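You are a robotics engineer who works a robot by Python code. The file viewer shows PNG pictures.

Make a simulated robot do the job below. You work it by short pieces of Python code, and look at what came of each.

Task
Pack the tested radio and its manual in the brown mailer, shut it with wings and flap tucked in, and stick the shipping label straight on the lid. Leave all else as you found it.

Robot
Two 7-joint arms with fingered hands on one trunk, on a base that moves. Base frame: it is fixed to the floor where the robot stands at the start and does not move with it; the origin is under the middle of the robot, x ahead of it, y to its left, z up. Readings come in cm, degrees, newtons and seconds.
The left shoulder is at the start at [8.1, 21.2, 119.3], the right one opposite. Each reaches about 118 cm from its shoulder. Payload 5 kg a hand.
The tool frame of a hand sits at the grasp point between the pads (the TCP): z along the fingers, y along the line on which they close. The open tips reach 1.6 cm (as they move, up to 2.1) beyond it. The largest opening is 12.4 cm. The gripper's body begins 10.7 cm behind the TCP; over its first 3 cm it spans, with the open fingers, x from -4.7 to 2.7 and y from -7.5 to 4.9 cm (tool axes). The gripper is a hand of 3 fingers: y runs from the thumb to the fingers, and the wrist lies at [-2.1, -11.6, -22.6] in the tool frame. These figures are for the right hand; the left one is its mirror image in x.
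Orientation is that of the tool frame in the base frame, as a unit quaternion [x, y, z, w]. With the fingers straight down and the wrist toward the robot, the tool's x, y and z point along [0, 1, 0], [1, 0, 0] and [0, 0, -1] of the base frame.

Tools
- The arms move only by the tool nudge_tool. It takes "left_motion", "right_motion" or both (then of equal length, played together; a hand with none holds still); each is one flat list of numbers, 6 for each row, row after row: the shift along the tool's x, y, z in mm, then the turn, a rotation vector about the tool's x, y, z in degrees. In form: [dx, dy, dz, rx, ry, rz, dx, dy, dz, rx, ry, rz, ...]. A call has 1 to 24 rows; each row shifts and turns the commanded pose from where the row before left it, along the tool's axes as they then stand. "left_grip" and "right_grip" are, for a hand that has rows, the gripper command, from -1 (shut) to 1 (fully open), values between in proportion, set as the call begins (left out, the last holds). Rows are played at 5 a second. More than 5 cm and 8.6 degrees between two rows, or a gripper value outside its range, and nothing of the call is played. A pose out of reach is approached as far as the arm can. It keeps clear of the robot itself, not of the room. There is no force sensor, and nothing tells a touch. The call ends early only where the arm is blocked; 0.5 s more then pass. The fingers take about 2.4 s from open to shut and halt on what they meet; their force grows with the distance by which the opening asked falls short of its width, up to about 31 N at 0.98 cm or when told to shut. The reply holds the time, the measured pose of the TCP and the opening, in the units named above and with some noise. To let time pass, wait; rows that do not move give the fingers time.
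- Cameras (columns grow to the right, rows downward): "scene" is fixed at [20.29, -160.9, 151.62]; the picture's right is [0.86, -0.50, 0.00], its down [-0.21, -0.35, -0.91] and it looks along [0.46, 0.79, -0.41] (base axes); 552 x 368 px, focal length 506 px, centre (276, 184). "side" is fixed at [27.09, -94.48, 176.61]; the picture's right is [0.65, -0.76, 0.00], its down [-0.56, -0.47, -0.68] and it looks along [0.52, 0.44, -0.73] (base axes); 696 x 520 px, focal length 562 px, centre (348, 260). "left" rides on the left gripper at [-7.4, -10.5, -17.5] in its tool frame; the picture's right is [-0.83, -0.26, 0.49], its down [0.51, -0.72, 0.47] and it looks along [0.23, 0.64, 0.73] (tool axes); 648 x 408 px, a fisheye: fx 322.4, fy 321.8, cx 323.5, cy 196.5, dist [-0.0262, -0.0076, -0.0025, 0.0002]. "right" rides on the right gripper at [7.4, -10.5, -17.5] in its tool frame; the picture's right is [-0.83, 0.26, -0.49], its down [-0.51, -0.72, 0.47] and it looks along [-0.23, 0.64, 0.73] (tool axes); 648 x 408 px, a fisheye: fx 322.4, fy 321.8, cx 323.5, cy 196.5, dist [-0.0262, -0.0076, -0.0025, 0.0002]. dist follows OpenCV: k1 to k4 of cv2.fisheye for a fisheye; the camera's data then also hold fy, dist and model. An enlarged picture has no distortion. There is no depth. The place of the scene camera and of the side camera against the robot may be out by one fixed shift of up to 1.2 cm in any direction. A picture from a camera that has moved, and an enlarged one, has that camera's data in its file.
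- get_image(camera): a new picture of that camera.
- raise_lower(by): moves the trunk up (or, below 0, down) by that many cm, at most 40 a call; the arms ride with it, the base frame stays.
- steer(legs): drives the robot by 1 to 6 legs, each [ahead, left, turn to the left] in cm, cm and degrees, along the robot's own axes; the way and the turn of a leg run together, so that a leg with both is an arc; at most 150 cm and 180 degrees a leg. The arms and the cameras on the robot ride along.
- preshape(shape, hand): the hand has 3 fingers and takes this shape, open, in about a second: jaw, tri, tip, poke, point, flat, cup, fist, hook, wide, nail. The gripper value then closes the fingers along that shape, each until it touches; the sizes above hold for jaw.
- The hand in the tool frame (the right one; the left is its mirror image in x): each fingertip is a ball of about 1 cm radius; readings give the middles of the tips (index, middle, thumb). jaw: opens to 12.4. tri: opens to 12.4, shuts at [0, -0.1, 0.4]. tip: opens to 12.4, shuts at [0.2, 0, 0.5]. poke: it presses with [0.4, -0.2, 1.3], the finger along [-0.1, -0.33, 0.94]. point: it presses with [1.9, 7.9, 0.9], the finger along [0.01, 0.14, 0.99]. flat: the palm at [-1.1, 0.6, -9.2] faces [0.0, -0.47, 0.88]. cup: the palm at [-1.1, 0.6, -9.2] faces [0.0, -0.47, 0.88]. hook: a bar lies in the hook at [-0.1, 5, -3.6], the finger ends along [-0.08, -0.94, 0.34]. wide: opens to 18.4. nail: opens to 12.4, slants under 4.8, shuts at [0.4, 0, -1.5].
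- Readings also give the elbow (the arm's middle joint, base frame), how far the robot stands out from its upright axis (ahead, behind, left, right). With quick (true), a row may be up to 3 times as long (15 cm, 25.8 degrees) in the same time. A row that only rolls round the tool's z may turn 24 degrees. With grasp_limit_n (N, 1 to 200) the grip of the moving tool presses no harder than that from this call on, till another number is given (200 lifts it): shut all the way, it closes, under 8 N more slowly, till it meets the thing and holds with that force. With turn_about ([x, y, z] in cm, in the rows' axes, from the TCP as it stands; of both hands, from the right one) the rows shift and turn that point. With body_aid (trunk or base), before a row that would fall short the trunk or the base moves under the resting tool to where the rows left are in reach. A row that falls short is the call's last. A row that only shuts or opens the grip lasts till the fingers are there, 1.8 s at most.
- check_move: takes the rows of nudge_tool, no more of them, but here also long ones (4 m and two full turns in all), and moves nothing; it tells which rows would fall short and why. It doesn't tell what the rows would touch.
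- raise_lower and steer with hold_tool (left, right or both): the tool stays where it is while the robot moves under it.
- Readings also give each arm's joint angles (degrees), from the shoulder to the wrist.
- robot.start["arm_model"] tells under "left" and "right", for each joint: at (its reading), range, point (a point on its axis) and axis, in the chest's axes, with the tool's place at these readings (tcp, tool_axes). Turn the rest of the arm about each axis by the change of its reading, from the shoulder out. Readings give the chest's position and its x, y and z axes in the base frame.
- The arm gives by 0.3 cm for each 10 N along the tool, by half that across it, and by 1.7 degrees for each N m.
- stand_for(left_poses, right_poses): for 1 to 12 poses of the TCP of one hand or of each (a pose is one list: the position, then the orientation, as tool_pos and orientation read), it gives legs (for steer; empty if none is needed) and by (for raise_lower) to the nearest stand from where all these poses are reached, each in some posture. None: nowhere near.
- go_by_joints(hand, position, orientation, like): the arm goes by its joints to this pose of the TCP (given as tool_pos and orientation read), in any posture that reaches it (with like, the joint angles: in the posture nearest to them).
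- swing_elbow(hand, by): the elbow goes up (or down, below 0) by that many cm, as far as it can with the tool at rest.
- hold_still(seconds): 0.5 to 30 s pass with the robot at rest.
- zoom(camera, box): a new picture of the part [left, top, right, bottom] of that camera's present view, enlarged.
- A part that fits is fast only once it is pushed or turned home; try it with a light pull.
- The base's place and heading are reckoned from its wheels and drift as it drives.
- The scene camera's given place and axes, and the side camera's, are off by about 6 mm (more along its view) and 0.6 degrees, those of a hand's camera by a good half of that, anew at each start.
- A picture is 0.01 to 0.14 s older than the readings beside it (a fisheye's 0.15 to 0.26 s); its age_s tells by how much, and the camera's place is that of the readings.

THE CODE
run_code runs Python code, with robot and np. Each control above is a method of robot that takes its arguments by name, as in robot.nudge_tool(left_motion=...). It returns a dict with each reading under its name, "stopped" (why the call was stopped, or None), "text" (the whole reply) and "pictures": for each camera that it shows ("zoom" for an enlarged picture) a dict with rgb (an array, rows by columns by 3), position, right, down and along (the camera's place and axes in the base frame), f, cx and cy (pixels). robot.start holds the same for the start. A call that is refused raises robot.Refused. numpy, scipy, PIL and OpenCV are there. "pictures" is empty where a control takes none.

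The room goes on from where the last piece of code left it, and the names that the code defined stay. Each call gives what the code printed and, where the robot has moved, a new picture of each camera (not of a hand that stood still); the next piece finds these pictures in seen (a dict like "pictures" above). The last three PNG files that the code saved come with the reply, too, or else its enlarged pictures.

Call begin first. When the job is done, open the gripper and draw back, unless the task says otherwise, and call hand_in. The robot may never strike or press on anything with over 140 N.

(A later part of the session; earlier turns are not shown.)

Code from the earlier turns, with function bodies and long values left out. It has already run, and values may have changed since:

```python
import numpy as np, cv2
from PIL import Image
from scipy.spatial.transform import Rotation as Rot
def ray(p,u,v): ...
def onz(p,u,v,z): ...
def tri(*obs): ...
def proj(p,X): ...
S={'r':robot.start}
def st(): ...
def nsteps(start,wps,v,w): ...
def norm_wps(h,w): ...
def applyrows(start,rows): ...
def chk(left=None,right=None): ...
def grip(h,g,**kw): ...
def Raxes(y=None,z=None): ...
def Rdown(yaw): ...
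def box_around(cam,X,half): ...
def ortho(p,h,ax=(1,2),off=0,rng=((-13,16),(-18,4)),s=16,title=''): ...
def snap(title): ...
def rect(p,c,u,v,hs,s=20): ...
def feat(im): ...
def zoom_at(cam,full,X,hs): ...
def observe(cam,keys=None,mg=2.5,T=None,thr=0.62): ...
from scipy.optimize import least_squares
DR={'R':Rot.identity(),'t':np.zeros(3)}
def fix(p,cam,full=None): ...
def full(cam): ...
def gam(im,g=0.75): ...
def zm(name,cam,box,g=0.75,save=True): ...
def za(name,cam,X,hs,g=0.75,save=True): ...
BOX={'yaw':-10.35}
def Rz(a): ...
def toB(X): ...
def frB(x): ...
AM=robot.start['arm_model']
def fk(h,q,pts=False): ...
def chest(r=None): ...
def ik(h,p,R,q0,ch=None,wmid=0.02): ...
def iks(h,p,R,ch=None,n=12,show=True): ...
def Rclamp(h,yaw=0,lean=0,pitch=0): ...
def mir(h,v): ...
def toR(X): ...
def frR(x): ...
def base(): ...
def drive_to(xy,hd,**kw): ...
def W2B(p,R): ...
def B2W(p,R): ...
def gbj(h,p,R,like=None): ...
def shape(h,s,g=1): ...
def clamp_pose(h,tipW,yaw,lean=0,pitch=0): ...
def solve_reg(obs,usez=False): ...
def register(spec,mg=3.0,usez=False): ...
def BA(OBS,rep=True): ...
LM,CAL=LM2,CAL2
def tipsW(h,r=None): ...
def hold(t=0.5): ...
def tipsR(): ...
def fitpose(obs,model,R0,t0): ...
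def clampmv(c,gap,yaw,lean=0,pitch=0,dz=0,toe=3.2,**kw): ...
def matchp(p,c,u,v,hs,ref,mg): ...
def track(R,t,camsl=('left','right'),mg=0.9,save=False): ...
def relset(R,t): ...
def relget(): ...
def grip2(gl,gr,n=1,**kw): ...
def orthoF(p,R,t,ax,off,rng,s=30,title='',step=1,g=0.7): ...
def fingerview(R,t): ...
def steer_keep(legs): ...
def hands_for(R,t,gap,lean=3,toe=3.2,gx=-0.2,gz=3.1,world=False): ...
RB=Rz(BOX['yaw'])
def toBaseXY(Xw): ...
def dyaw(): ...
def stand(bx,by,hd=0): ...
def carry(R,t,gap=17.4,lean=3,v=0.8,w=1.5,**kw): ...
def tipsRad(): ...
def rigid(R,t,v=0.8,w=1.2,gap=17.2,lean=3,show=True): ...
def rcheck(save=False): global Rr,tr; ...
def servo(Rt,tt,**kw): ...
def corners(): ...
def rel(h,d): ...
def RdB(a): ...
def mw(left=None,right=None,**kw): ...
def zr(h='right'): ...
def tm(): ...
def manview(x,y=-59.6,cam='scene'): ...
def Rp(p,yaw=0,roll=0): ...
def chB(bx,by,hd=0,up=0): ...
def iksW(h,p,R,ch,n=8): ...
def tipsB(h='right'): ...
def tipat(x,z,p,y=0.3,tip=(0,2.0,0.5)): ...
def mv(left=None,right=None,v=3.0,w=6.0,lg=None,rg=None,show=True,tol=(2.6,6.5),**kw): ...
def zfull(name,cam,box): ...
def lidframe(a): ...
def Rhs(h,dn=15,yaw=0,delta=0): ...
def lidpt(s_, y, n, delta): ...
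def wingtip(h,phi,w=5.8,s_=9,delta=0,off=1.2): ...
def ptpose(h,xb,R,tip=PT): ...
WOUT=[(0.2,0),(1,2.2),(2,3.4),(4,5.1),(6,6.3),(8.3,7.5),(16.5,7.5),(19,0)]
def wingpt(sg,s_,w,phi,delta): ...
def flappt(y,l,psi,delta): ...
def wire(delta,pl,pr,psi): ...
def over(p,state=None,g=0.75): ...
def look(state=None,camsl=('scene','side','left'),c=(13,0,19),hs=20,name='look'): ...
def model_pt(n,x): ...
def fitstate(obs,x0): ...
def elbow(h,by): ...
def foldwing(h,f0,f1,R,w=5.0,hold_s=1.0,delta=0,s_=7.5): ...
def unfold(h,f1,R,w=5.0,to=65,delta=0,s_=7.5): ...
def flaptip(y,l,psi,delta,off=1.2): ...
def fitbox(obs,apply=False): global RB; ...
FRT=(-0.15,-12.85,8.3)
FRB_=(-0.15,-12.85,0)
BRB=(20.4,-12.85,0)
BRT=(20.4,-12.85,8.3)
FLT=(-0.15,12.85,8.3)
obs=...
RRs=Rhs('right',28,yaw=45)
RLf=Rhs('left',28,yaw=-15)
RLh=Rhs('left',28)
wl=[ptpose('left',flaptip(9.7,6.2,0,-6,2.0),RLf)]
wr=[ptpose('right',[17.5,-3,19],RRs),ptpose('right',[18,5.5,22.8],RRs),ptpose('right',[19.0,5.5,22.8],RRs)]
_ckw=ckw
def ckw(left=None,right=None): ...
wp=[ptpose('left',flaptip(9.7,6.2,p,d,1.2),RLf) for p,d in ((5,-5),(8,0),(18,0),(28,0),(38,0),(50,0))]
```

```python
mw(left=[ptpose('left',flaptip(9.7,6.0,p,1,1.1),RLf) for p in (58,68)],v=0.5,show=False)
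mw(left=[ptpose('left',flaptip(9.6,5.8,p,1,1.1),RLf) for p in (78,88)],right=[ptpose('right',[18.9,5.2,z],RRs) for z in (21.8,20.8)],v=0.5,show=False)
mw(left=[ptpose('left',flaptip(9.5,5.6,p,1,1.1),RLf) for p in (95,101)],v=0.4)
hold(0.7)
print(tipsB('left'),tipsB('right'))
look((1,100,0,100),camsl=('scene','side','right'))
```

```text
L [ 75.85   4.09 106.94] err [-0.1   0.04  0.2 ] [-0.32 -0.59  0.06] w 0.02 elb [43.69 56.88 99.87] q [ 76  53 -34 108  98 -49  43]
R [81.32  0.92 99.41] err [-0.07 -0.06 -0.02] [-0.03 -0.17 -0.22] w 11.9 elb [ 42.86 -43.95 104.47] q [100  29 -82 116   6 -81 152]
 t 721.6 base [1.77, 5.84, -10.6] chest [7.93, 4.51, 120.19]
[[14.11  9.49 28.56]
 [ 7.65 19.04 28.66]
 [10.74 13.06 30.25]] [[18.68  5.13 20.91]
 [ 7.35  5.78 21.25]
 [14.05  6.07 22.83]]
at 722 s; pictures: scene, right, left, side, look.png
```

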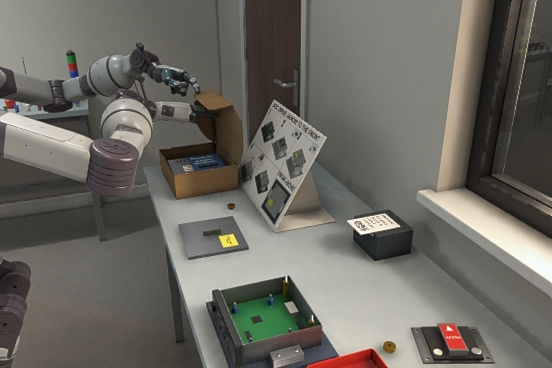

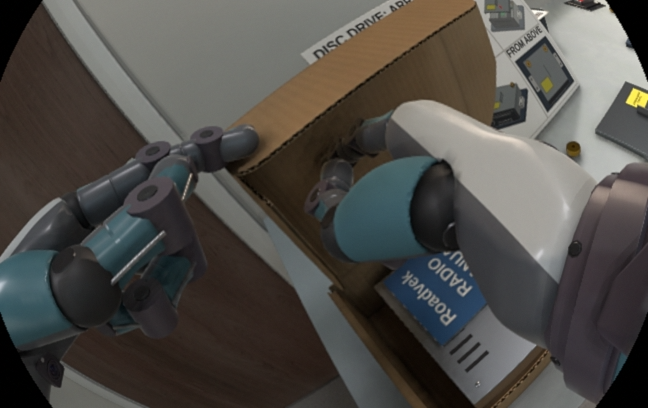

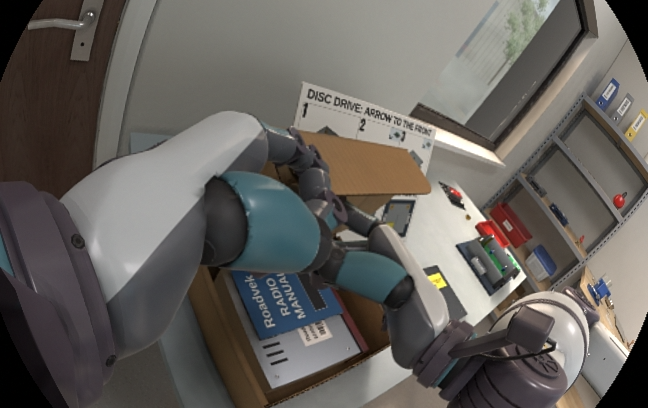

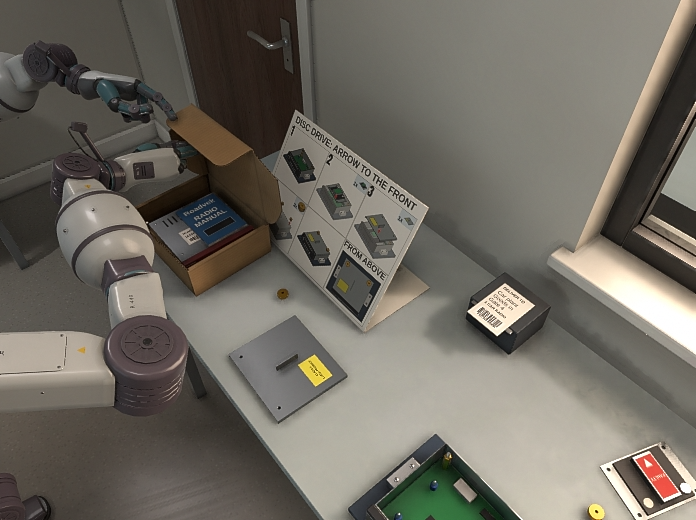

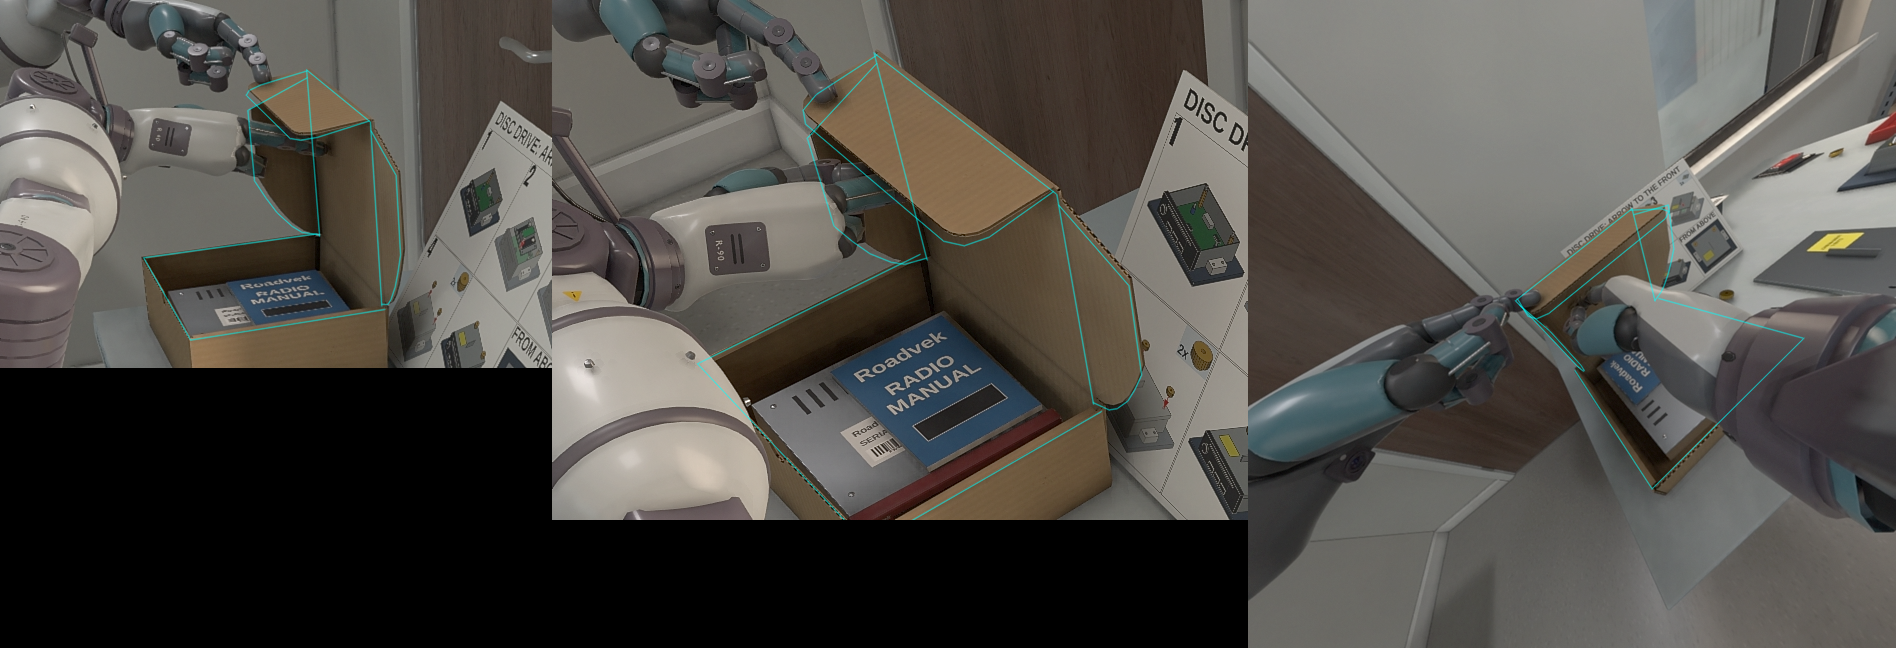

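```python
mw(left=[ptpose('left',flaptip(9.5,5.6,p,1,1.1),RLf) for p in (106,110)],v=0.4,show=False)
hold(1.0)
look((1,100,0,105),camsl=('scene','side'),name='lookA')
mw(left=[ptpose('left',flaptip(9.5,5.6,p,0,o),RLf) for p,o in ((100,1.2),(88,1.3),(75,1.5),(62,1.8),(50,2.2))],v=0.6)
hold(1.5)
look((-2,100,0,69),camsl=('scene','side','left'))
```

```text
L [ 78.93   3.48 112.06] err [-0.17 -0.13 -0.06] [ 0.16 -0.03 -0.14] w 11.9 elb [ 47.09  54.48 102.05] q [ 83  50 -35 103  99 -55  45]
R [81.36  0.89 99.37] err [-0.03 -0.09 -0.06] [-0.03 -0.17 -0.22] w 11.9 elb [ 42.73 -43.73 104.7 ] q [100  29 -82 116   6 -81 152]
 t 727.9 base [1.77, 5.84, -10.6] chest [8.03, 4.43, 120.24]
at 729 s; pictures: scene, left, side, lookA.png, look.png
```

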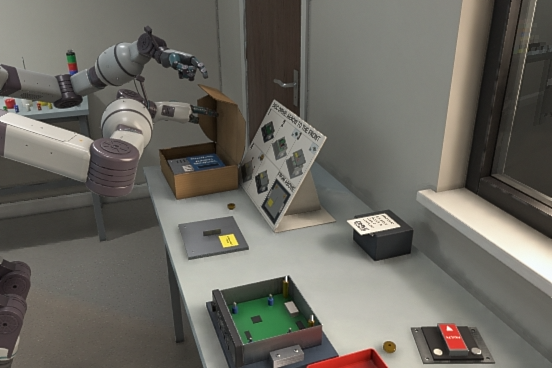

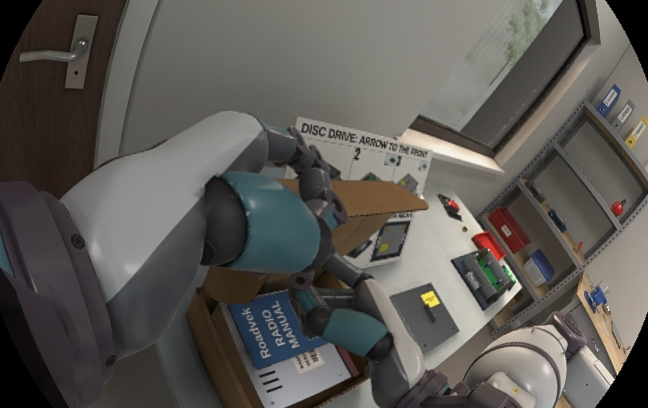

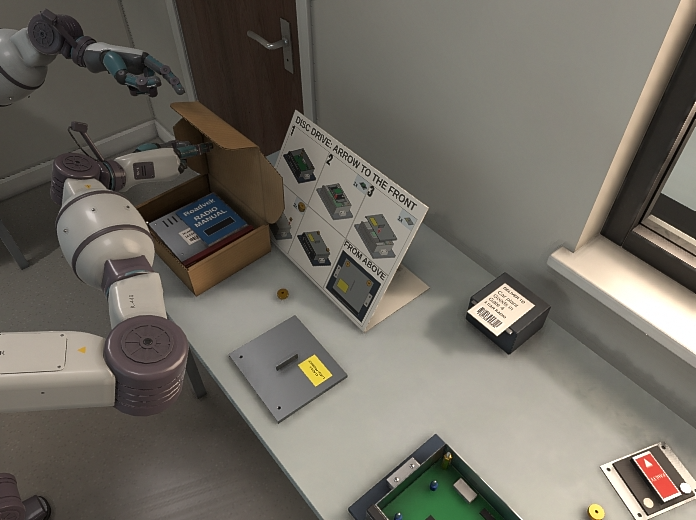

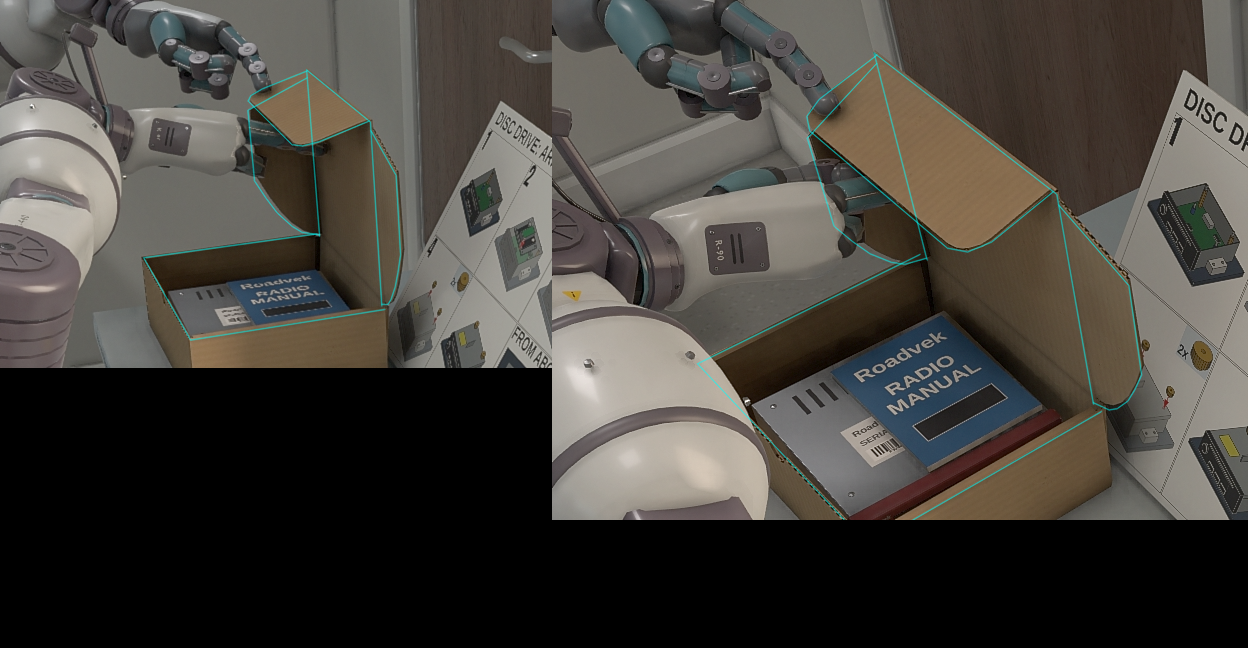

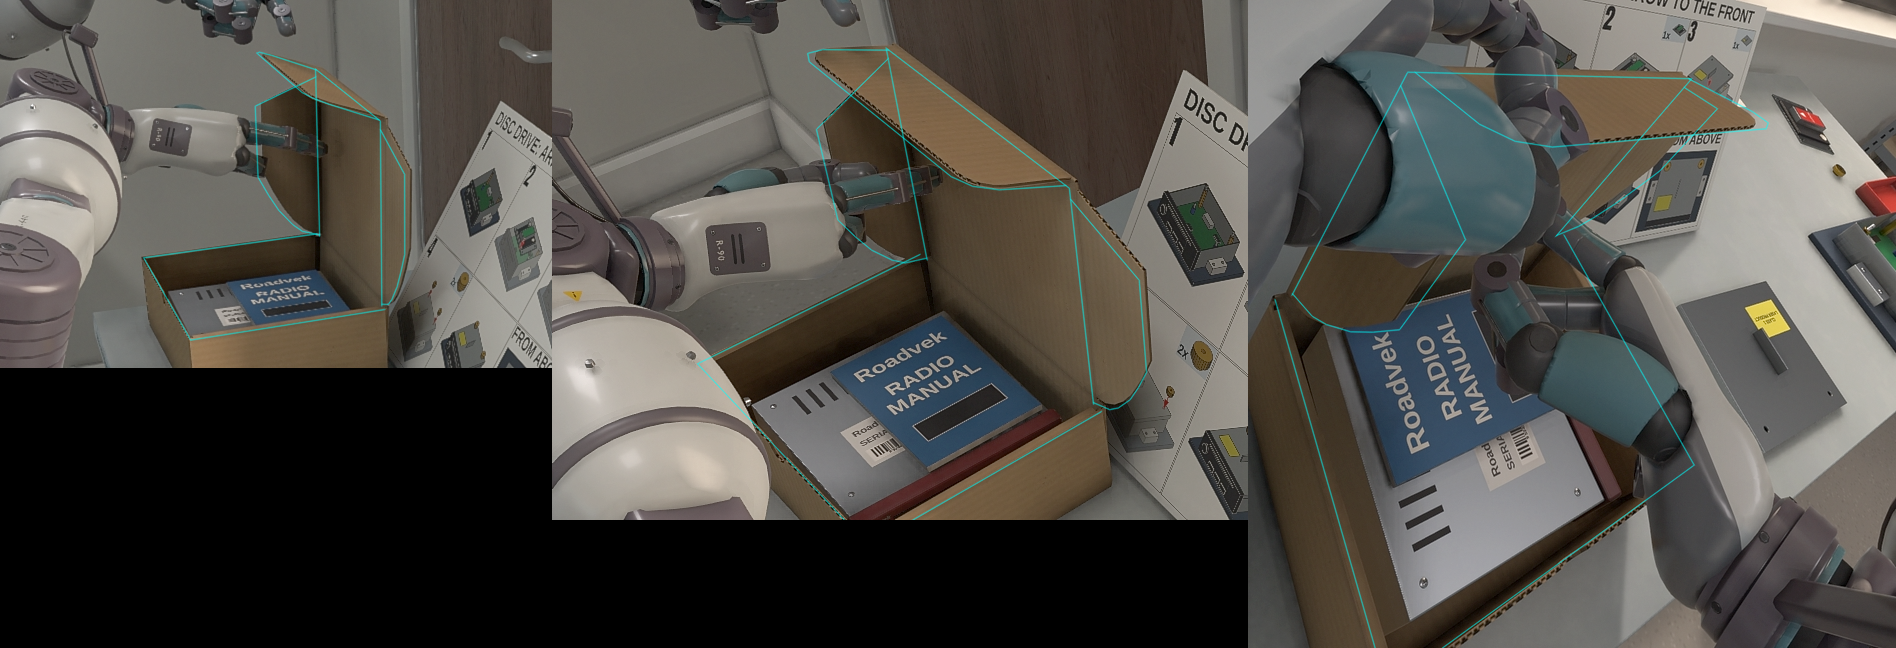

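```python
print(WOUT)
print('base in box frame',toB(np.r_[B2W(np.r_[S['r']['base'][:2],0] if 'base' in S['r'] else [1.77,5.84,0],Rot.identity())[0]]))
print([k for k in S['r'].keys()])
```

```text
[(0.2, 0), (1, 2.2), (2, 3.4), (4, 5.1), (6, 6.3), (8.3, 7.5), (16.5, 7.5), (19, 0)]
base in box frame [-66.77   3.85 -80.2 ]
['stopped', 'text', 'time', 'left_tool_pos', 'left_orientation', 'left_gripper_width', 'left_shape', 'left_fingertips', 'left_joint angles', 'left_elbow', 'right_tool_pos', 'right_orientation', 'right_gripper_width', 'right_shape', 'right_fingertips', 'right_joint angles', 'right_elbow', 'trunk travel left (down, up)', 'robot x, y, heading', 'stands out', 'chest position', 'chest axes', 'pictures']
at 729 s; pictures: none, as the robot has not moved
```

```python
print(AM['right']['range'])
RRh=Rhs('right',28);RLs=Rhs('left',28,yaw=45)
def track(h,wps,q0,ch,label=''):
    q=np.array(q0,float);out=[]
    for p,R in wps:
        q,e,m,el=ik(h,p,R,q,ch);out.append('%s%s'%(int(m),'!' if e>0.3 else ''))
    print(label,h,' '.join(out),np.round(q).astype(int));return q
qL=[83,50,-35,103,99,-55,45];qR=[55,34,-8,99,89,-53,36]
for bx,by in ((-66.8,3.85),(-66.8,0),(-73,0),(-79,0)):
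    ch=chB(bx,by);print('---',bx,by)
    track('left',[ptpose('left',x,RLs) for x in ([10,-2,20],[19,-2,18.5])],qL,ch,'stop')
    track('left',[ptpose('left',lidpt(18,9.8,1.2,d),RLf) for d in (-5,15,35,55,70,90)],qL,ch,'lidf')
    track('left',[ptpose('left',lidpt(18,9.8,1.2,d),RLh) for d in (-5,15,35,55,70,90)],qL,ch,'lidh')
    q=track('right',[ptpose('right',wingtip('right',f,w=5,s_=12,delta=d),RRh) for f,d in ((-20,0),(40,0),(100,0),(100,25),(100,55))],qR,ch,'wing')
    for yw in (0,20,40):
        track('right',[ptpose('right',flaptip(-4,4,p,d),Rhs('right',28,yaw=yw)) for p,d in ((60,55),(70,65),(104,65),(104,75))],q,ch,'flap%d'%yw)
```

```text
[[-66.0, 170.0], [-23.0, 147.0], [-147.0, 147.0], [2.0, 144.0], [-164.0, 164.0], [-115.0, 115.0], [-172.0, 172.0]]
--- -66.8 3.85
stop left 18 29 [ 62   7 -40 113 -15 -78 110]
lidf left 53 42 33 27 25 27 [ 44  45 -20 117  87 -49  33]
lidh left 41 31 23 17 16 17 [ 41  49 -26 126  58 -37  64]
wing right 48 40 33 28 26 [ 40  49 -14 117  80 -42  44]
flap0 right 9 10 13 15 [ 36  52 -22 129  60 -35  63]
flap20 right 0 1 4 6 [ 26  30 -15 138  23 -53  81]
flap40 right 0! 0! 2 4 [ 26  17 -24 140 -11 -64  96]
--- -66.8 0
stop left 15 28 [ 60   9 -37 116 -13 -77 108]
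lidf left 52 44 35 29 27 28 [ 41  45 -14 116  91 -53  28]
lidh left 42 32 24 18 17 18 [ 41  56 -26 125  65 -32  61]
wing right 46 38 32 26 25 [ 46  53 -25 119  74 -36  53]
flap0 right 8 9 12 14 [ 38  46 -24 130  53 -40  66]
flap20 right 0 1 4 6 [ 29  27 -21 137  17 -55  84]
flap40 right 0 0 3 5 [ 28  14 -30 138 -17 -66  98]
--- -73 0
stop left 23 32 [ 66  10 -37 107  -9 -73 109]
lidf left 49 52 45 38 36 37 [ 49  41 -18 107  92 -55  25]
lidh left 53 42 33 27 25 26 [ 49  52 -30 117  71 -34  56]
wing right 57 48 41 35 34 [ 52  46 -24 110  77 -41  47]
flap0 right 17 17 20 22 [ 47  45 -30 122  57 -38  64]
flap20 right 8 9 12 13 [ 37  27 -22 130  20 -54  84]
flap40 right 7 7 10 12 [ 35  15 -29 131 -12 -66  99]
--- -79 0
stop left 32 32 [ 71  10 -38  97  -7 -68 111]
lidf left 47 50 52 48 45 46 [ 56  38 -21  97  93 -58  22]
lidh left 55 53 43 36 34 35 [ 54  45 -28 109  74 -39  48]
wing right 54 59 52 45 43 [ 58  40 -25 101  79 -45  41]
flap0 right 25 25 29 30 [ 56  44 -35 113  63 -37  61]
flap20 right 16 16 20 21 [ 44  27 -24 122  23 -52  83]
flap40 right 14 15 18 19 [ 42  15 -29 124  -9 -64 100]
at 729 s; pictures: none, as the robot has not moved
```

```python
mw(left=[ptpose('left',[17,12,37],RLf)],right=[ptpose('right',[13,1,20.5],RRs)],v=1.5,show=False)
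stand(-78,0)
st();print(tipsB('left'),tipsB('right'))
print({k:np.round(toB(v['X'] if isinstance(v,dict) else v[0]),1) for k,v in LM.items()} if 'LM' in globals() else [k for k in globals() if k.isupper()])
```

```text
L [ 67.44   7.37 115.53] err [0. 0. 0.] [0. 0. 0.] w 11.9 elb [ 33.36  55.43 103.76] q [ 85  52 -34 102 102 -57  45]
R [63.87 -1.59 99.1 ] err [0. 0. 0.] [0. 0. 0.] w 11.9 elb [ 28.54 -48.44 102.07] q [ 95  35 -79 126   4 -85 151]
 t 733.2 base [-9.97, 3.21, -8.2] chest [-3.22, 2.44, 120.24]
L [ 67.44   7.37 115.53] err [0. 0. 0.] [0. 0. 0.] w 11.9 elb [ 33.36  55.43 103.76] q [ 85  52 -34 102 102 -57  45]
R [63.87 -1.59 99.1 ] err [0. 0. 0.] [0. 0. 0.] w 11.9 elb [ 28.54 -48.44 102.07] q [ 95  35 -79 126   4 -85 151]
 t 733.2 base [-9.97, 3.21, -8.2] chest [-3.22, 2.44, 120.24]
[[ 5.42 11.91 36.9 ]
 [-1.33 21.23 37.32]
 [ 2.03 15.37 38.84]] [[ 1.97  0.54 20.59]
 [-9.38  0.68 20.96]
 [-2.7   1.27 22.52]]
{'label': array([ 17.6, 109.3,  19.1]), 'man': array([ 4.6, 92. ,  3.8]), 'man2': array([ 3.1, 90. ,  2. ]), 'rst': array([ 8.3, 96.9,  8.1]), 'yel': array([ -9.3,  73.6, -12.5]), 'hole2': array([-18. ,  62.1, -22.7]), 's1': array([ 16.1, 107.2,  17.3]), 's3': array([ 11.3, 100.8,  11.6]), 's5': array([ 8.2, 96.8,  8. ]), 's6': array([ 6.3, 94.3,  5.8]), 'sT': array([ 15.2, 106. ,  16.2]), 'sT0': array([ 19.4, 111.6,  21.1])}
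at 733 s; pictures: scene, right, left, side
```

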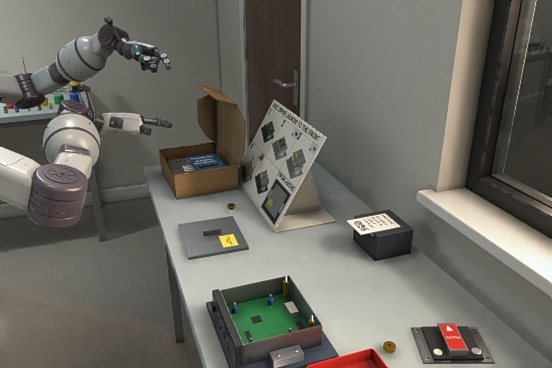

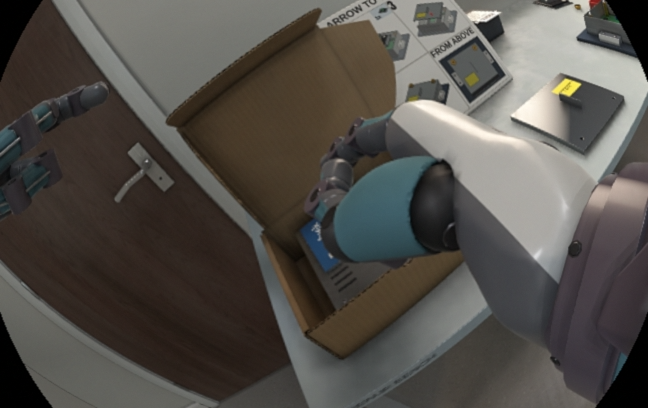

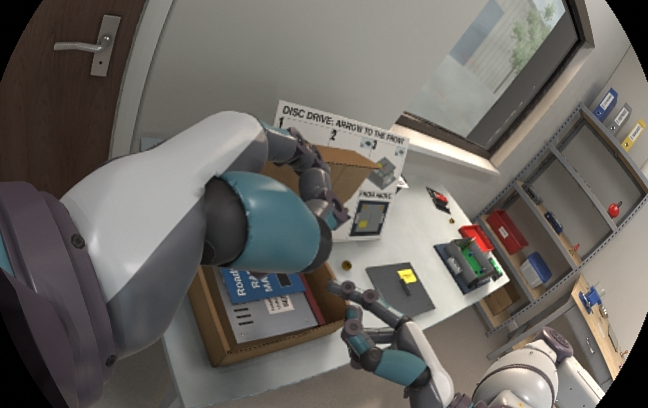

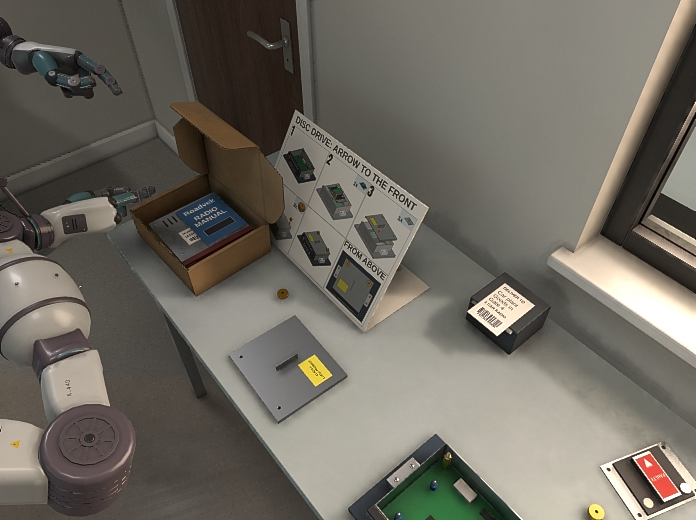

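```python
print('before',DR['t'],DR['R'].as_rotvec(degrees=True),tipsB('right')[0],tipsB('left')[0])
register({'left':['yel','hole2','s3','s6','sT','sT0','s1'],'right':['yel','hole2','s5','s6']})
print('after',DR['t'],DR['R'].as_rotvec(degrees=True),tipsB('right')[0],tipsB('left')[0])
def tipcheck(hs=('left','right'),name='tips',sz=5):
    rows=[]
    for h in hs:
        X=tipsW(h)[0];ims=[]
        for cam in('scene','side'):
            p=za('t_'+cam,cam,X,sz,save=False);im=gam(p['rgb'],0.7).copy();u,v=proj(p,X);r_=p['f']*1.0/np.linalg.norm(X-p['position'])
            cv2.circle(im,(int(u),int(v)),int(r_),(0,255,255),1,cv2.LINE_AA);ims.append(cv2.resize(im,(int(im.shape[1]*368/im.shape[0]),368)))
        rows.append(np.hstack(ims))
    Image.fromarray(np.vstack(rows)).save(name+'.png')
tipcheck()
look((-3,100,0,70),camsl=('side','left','right'))
```

```text
before [-0.54  0.6   0.  ] [0.  0.  0.1] [ 1.97  0.54 20.59] [ 5.42 11.91 36.9 ]
left yel:0.87(-0.2,0.3) hole2:0.95(0.0,0.6) s3:0.77(2.0,-0.5) s6:0.96(2.2,-0.4) sT:0.89(1.8,-0.6) sT0:0.97(1.8,-0.6)
right hole2:0.87(0.1,-0.1) s6:0.95(1.8,0.2)
change [ 0.57  0.91 -0.66  0.  ] rms 0.22260194278432732
   left yel [-0.18 -0.02  0.01]
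   left hole2 [-0.17 -0.05  0.1 ]
   left s3 [-0.06 -0.04  0.04]
   left s6 [-0.13 -0.06  0.02]
   left sT [-0.05 -0.05  0.07]
   left sT0 [-0.03 -0.04  0.03]
   right hole2 [0.24 0.01 0.05]
   right s6 [0.38 0.25 0.12]
after [-0.    1.39  0.  ] [ 0.    0.   -0.56] [ 2.42  0.59 20.59] [ 6.   11.93 36.9 ]
at 733 s; pictures: tips.png, look.png
```

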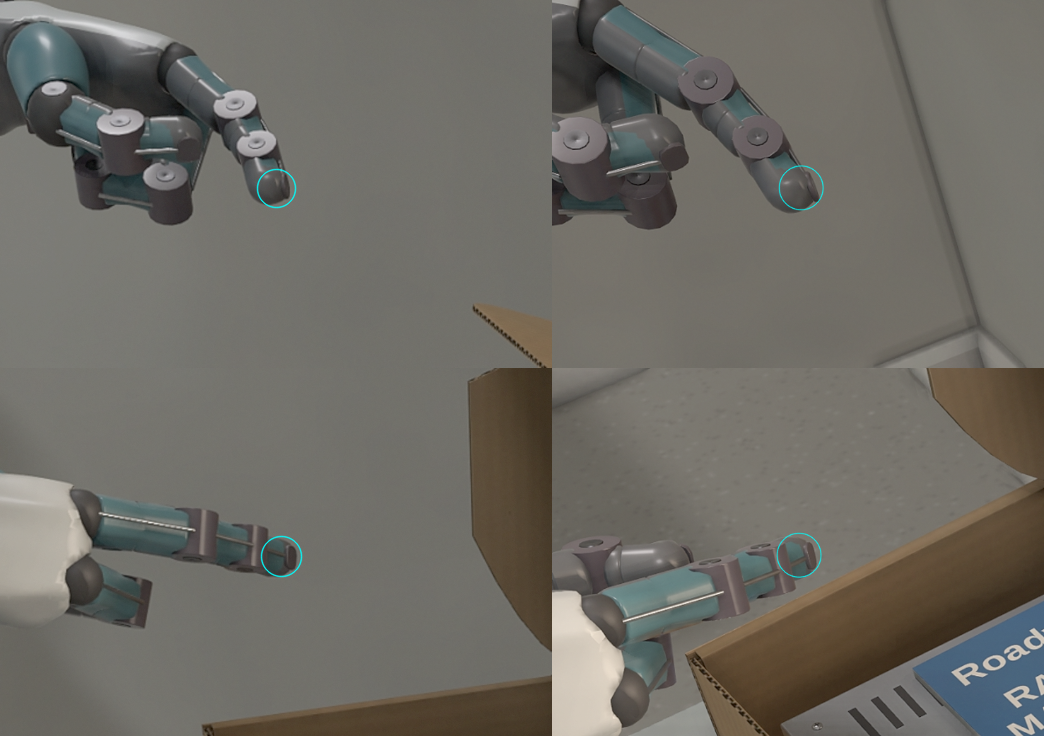

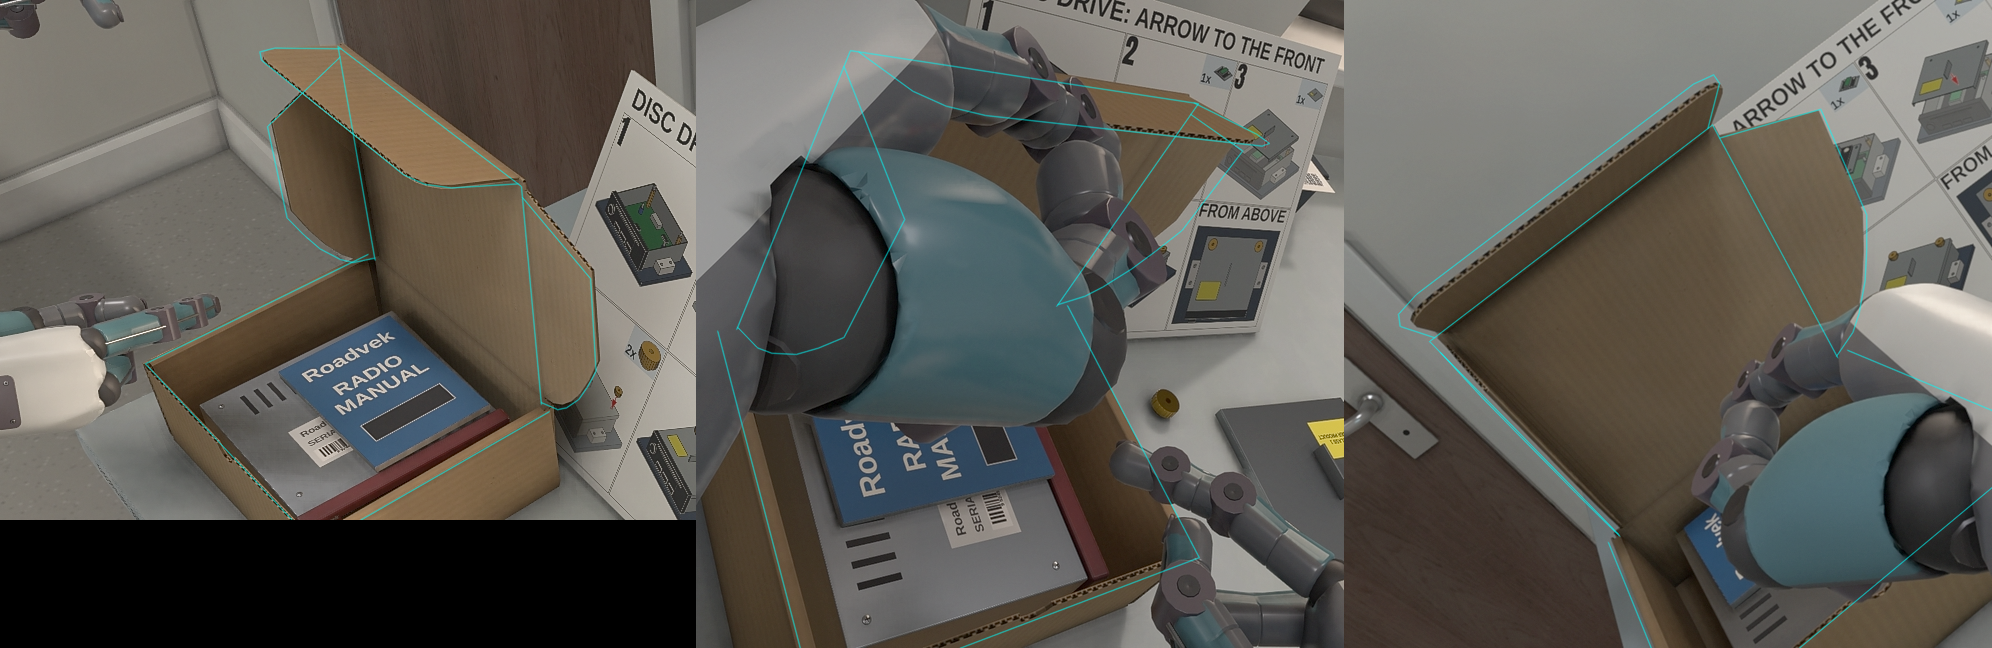

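```python
RRh=Rhs('right',28);RLs=Rhs('left',28,yaw=45)
w1=[ptpose('right',[3,-12,23],Rhs('right',28,yaw=25))]
print(ckw(right=w1)); mw(right=w1,v=2.5,show=False)
elbow('right',-14)
w2=[ptpose('right',[6,-24,22],RRh)]
print(ckw(right=w2)); mw(right=w2,v=2.5)
```

```text
every row is in reach
right fingertips at the last pose, as now bent (base frame): [[68.1, -19.5, 103.3], [56.8, -21.4, 103.6], [63.2, -19.6, 105.2]]
True
right [ 68.  52. -41. 129.  28. -54. 113.] [11.21, -58.02, 96.08] None
every row is in reach
right fingertips at the last pose, as now bent (base frame): [[69.9, -31.7, 102.4], [60.5, -38.3, 102.8], [65.6, -33.9, 104.3]]
True
L [ 67.45   7.17 115.64] err [ 0.01 -0.2   0.11] [-0.02 -0.14  0.08] w 11.9 elb [ 33.41  55.02 103.77] q [ 85  52 -34 102 102 -57  45]
R [ 62.13 -31.75 100.56] err [ 0.18 -0.03 -0.07] [ 0.22 -0.05  0.29] w 11.9 elb [  5.55 -63.45 105.54] q [ 74  66 -44 103 110 -35  33]
 t 738.7 base [-9.98, 3.2, -8.2] chest [-3.45, 2.42, 120.22]
at 739 s; pictures: scene, right, side
```

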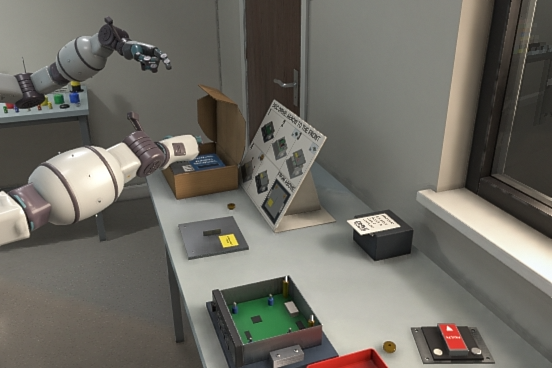

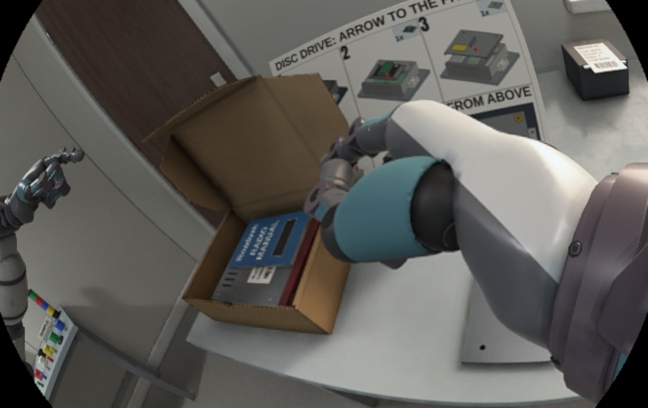

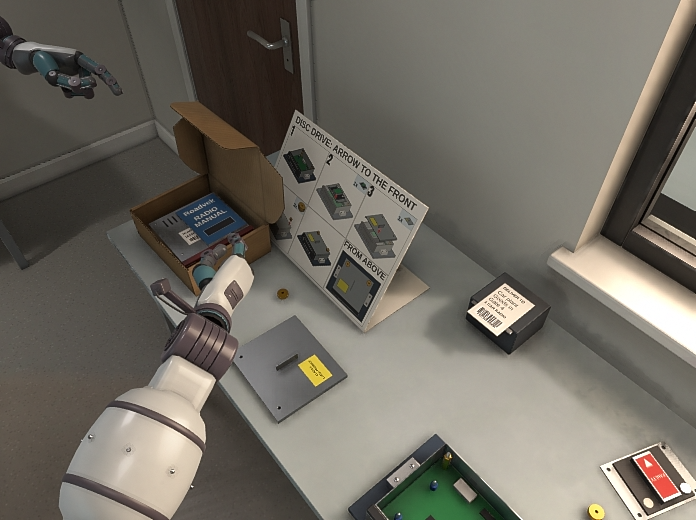

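```python
wl=[ptpose('left',[3,4,28],Rhs('left',28,yaw=20)),ptpose('left',[6,-2,20],RLs),ptpose('left',[17,-2,19.8],RLs)]
print(ckw(left=wl)); mw(left=wl,v=2.0,show=False)
wr=[ptpose('right',[18,-23.5,20],RRh),ptpose('right',[24.2,-22.5,19.8],RRh),ptpose('right',[24.0,-17.3,19.8],RRh)]
print(ckw(right=wr)); mw(right=wr,v=1.5,show=False)
mw(left=[ptpose('left',[19.1,-2,19.8],RLs)],v=0.8)
print(tipsB('left'),tipsB('right'))
look((-3,100,0,70),camsl=('side','left','right'))
```

```text
every row is in reach
left fingertips at the last pose, as now bent (base frame): [[83.4, -11.6, 100.2], [72.0, -10.9, 100.5], [78.7, -12.0, 102.0]]
True
every row is in reach
right fingertips at the last pose, as now bent (base frame): [[88.6, -27.3, 100.2], [79.2, -33.9, 100.6], [84.3, -29.5, 102.1]]
True
L [ 78.68 -15.91  98.57] err [-0.2  -0.17  0.14] [ 0.16 -0.29  0.04] w 11.9 elb [38.58 30.36 90.2 ] q [ 79  18 -50 101  -2 -72 124]
R [ 80.73 -27.22  98.53] err [0.07 0.14 0.1 ] [ 0.06 -0.03  0.12] w 11.9 elb [ 23.61 -53.7  101.7 ] q [ 89  43 -50  75 105 -42  27]
 t 748.4 base [-9.98, 3.2, -8.2] chest [-3.45, 2.38, 120.09]
[[18.87 -2.23 19.99]
 [ 7.39 -2.96 20.33]
 [14.13 -3.25 21.9 ]] [[ 23.92 -17.19  20.02]
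 [ 15.5  -24.79  20.38]
 [ 19.99 -19.81  21.95]]
at 748 s; pictures: scene, right, left, side, look.png
```

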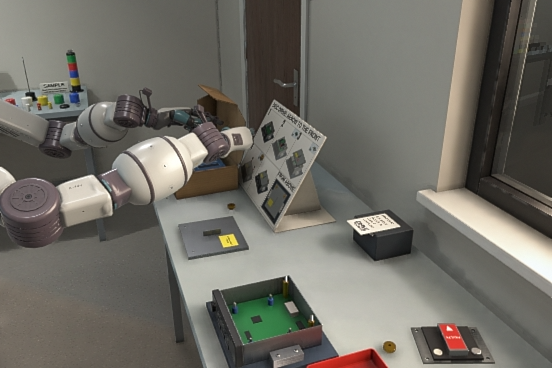

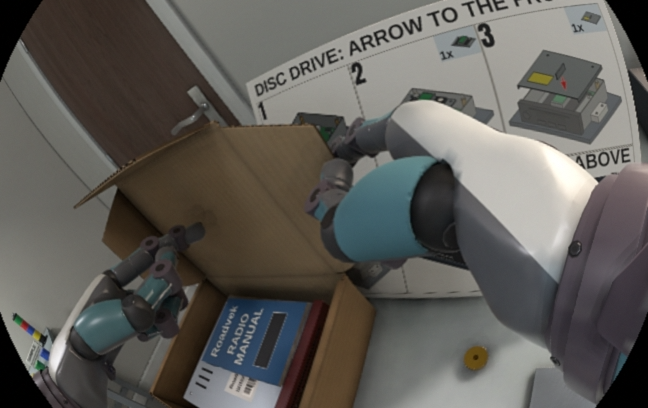

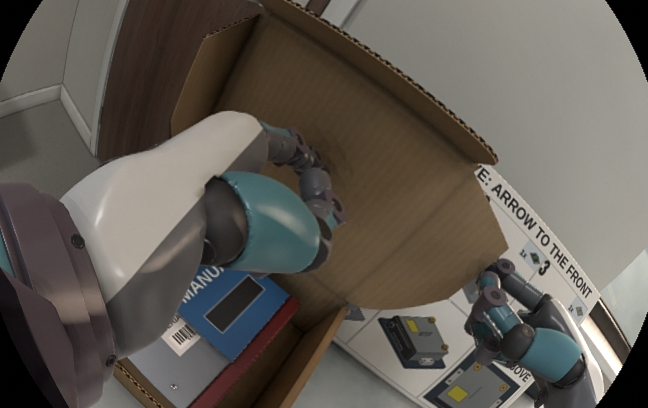

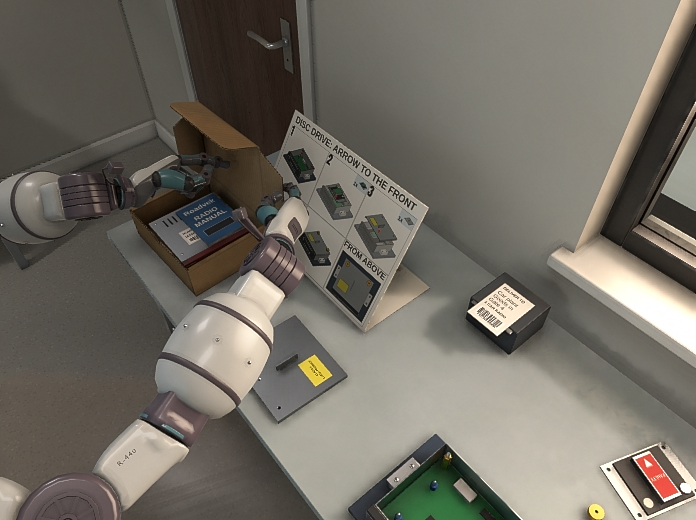

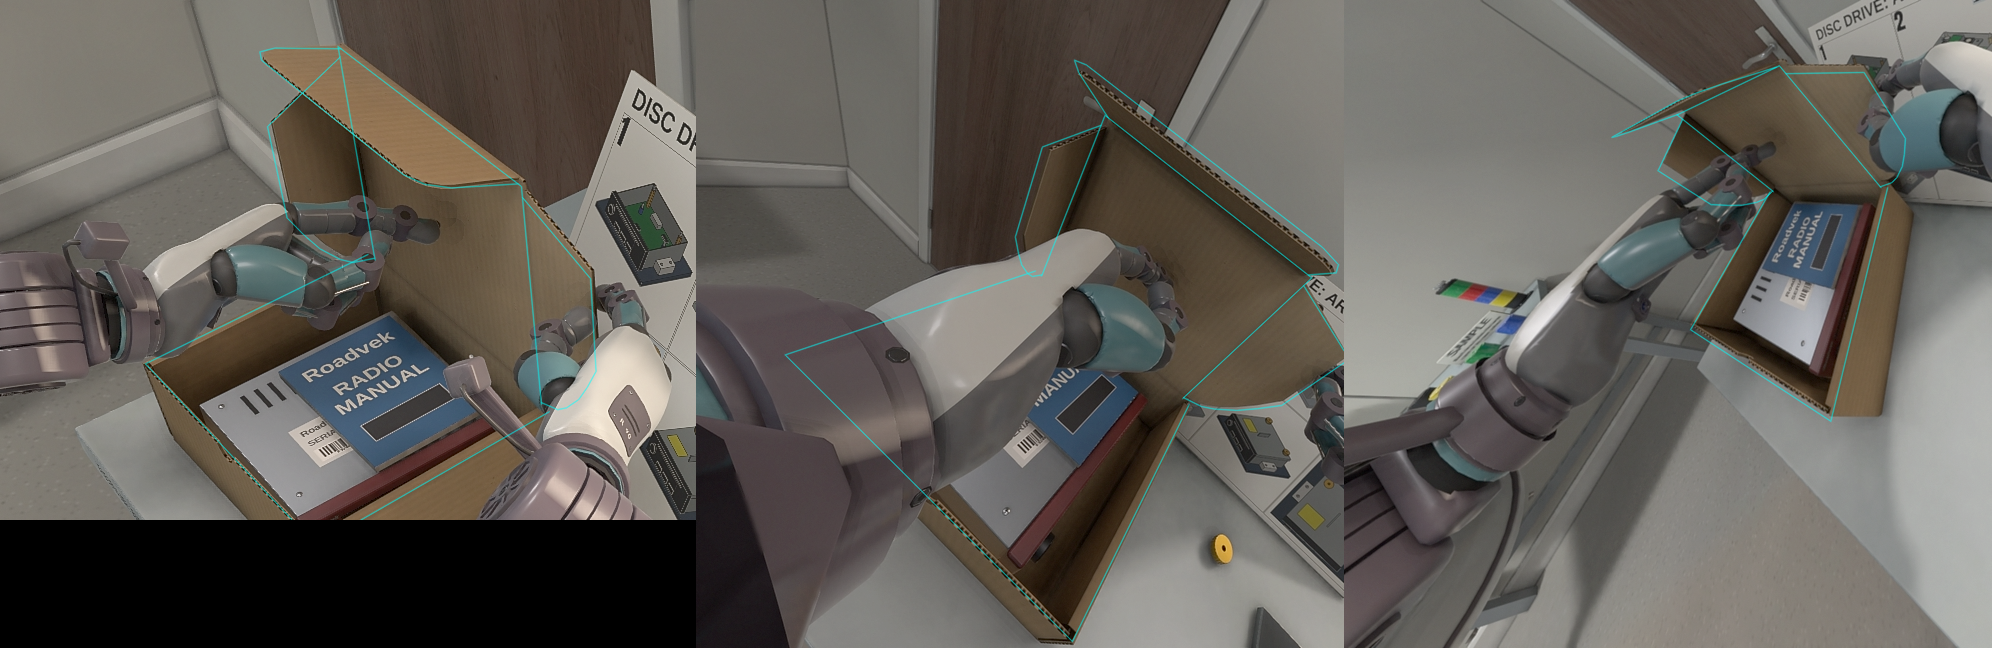

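```python
wr=[ptpose('right',wingtip('right',f,w=w,s_=11.5,delta=d),RRh) for f,w,d in ((0,5.6,-3),(0,5.6,0),(12,5.6,0),(24,5.6,0),(36,5.6,0),(48,5.5,0))]
mw(right=wr,v=0.5,show=False);hold(0.3)
look((0,100,45,70),camsl=('side','left'),name='lookA')
wr=[ptpose('right',wingtip('right',f,w=w,s_=11.5,delta=0),RRh) for f,w in ((60,5.4),(72,5.2),(84,5.0),(93,4.8),(101,4.6))]
mw(right=wr,v=0.5);hold(0.5)
print(tipsB('left'),tipsB('right'))
look((0,100,100,70),camsl=('side','left','right'))
```

```text
Traceback (most recent call last):
  File "code108", line 2, in <module>
    mw(right=wr,v=0.5,show=False);hold(0.3)
                                  ~~~~^^^^^
  File "code22", line 6, in hold
    def hold(t=0.5): S['r']=robot.hold_still(seconds=t);return S['r']
                            ~~~~~~~~~~~~~~~~^^^^^^^^^^^
Refused: 0.3 is not a number from 0.5 to 30
at 752 s; pictures: scene, right, side
```

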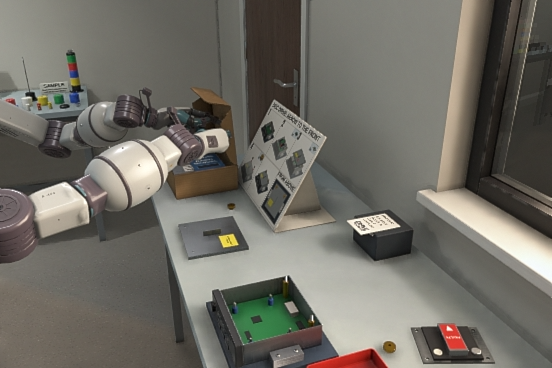

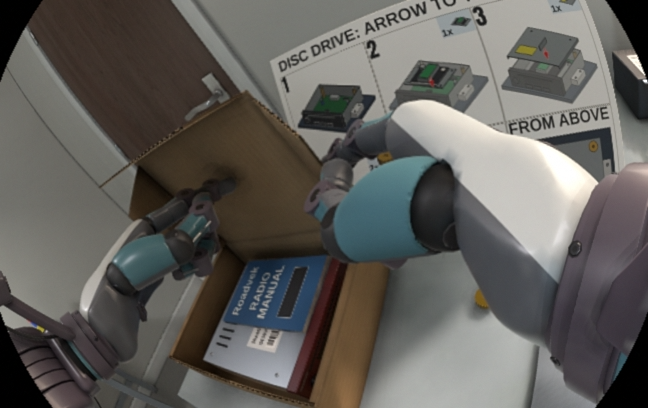

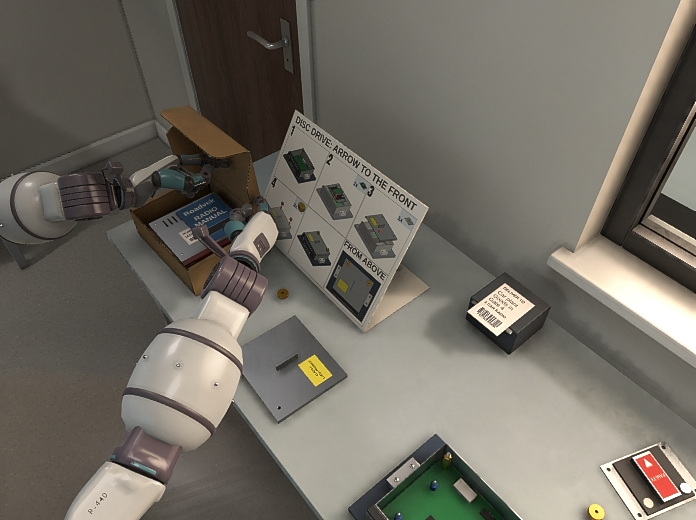

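```python
hold(0.5);st();print(tipsB('left'),tipsB('right'))
look((3,100,45,70),camsl=('side','left','right'))
```

```text
L [ 78.72 -15.87  98.53] err [-0.16 -0.13  0.1 ] [ 0.1  -0.26  0.13] w 11.9 elb [38.56 30.07 90.38] q [ 79  18 -50 101  -2 -72 124]
R [ 73.85 -25.69  98.64] err [-0.   -0.14  0.21] [ 0.11 -0.04 -0.18] w 0.0 elb [ 17.52 -57.38 101.97] q [ 85  51 -51  89 101 -37  36]
 t 753.0 base [-9.98, 3.2, -8.2] chest [-3.47, 2.44, 120.38]
[[18.9  -2.17 19.95]
 [ 7.42 -2.92 20.29]
 [14.16 -3.2  21.86]] [[ 16.97 -16.53  20.1 ]
 [  8.44 -24.14  20.48]
 [ 12.97 -19.19  22.06]]
at 753 s; pictures: scene, side, look.png
```

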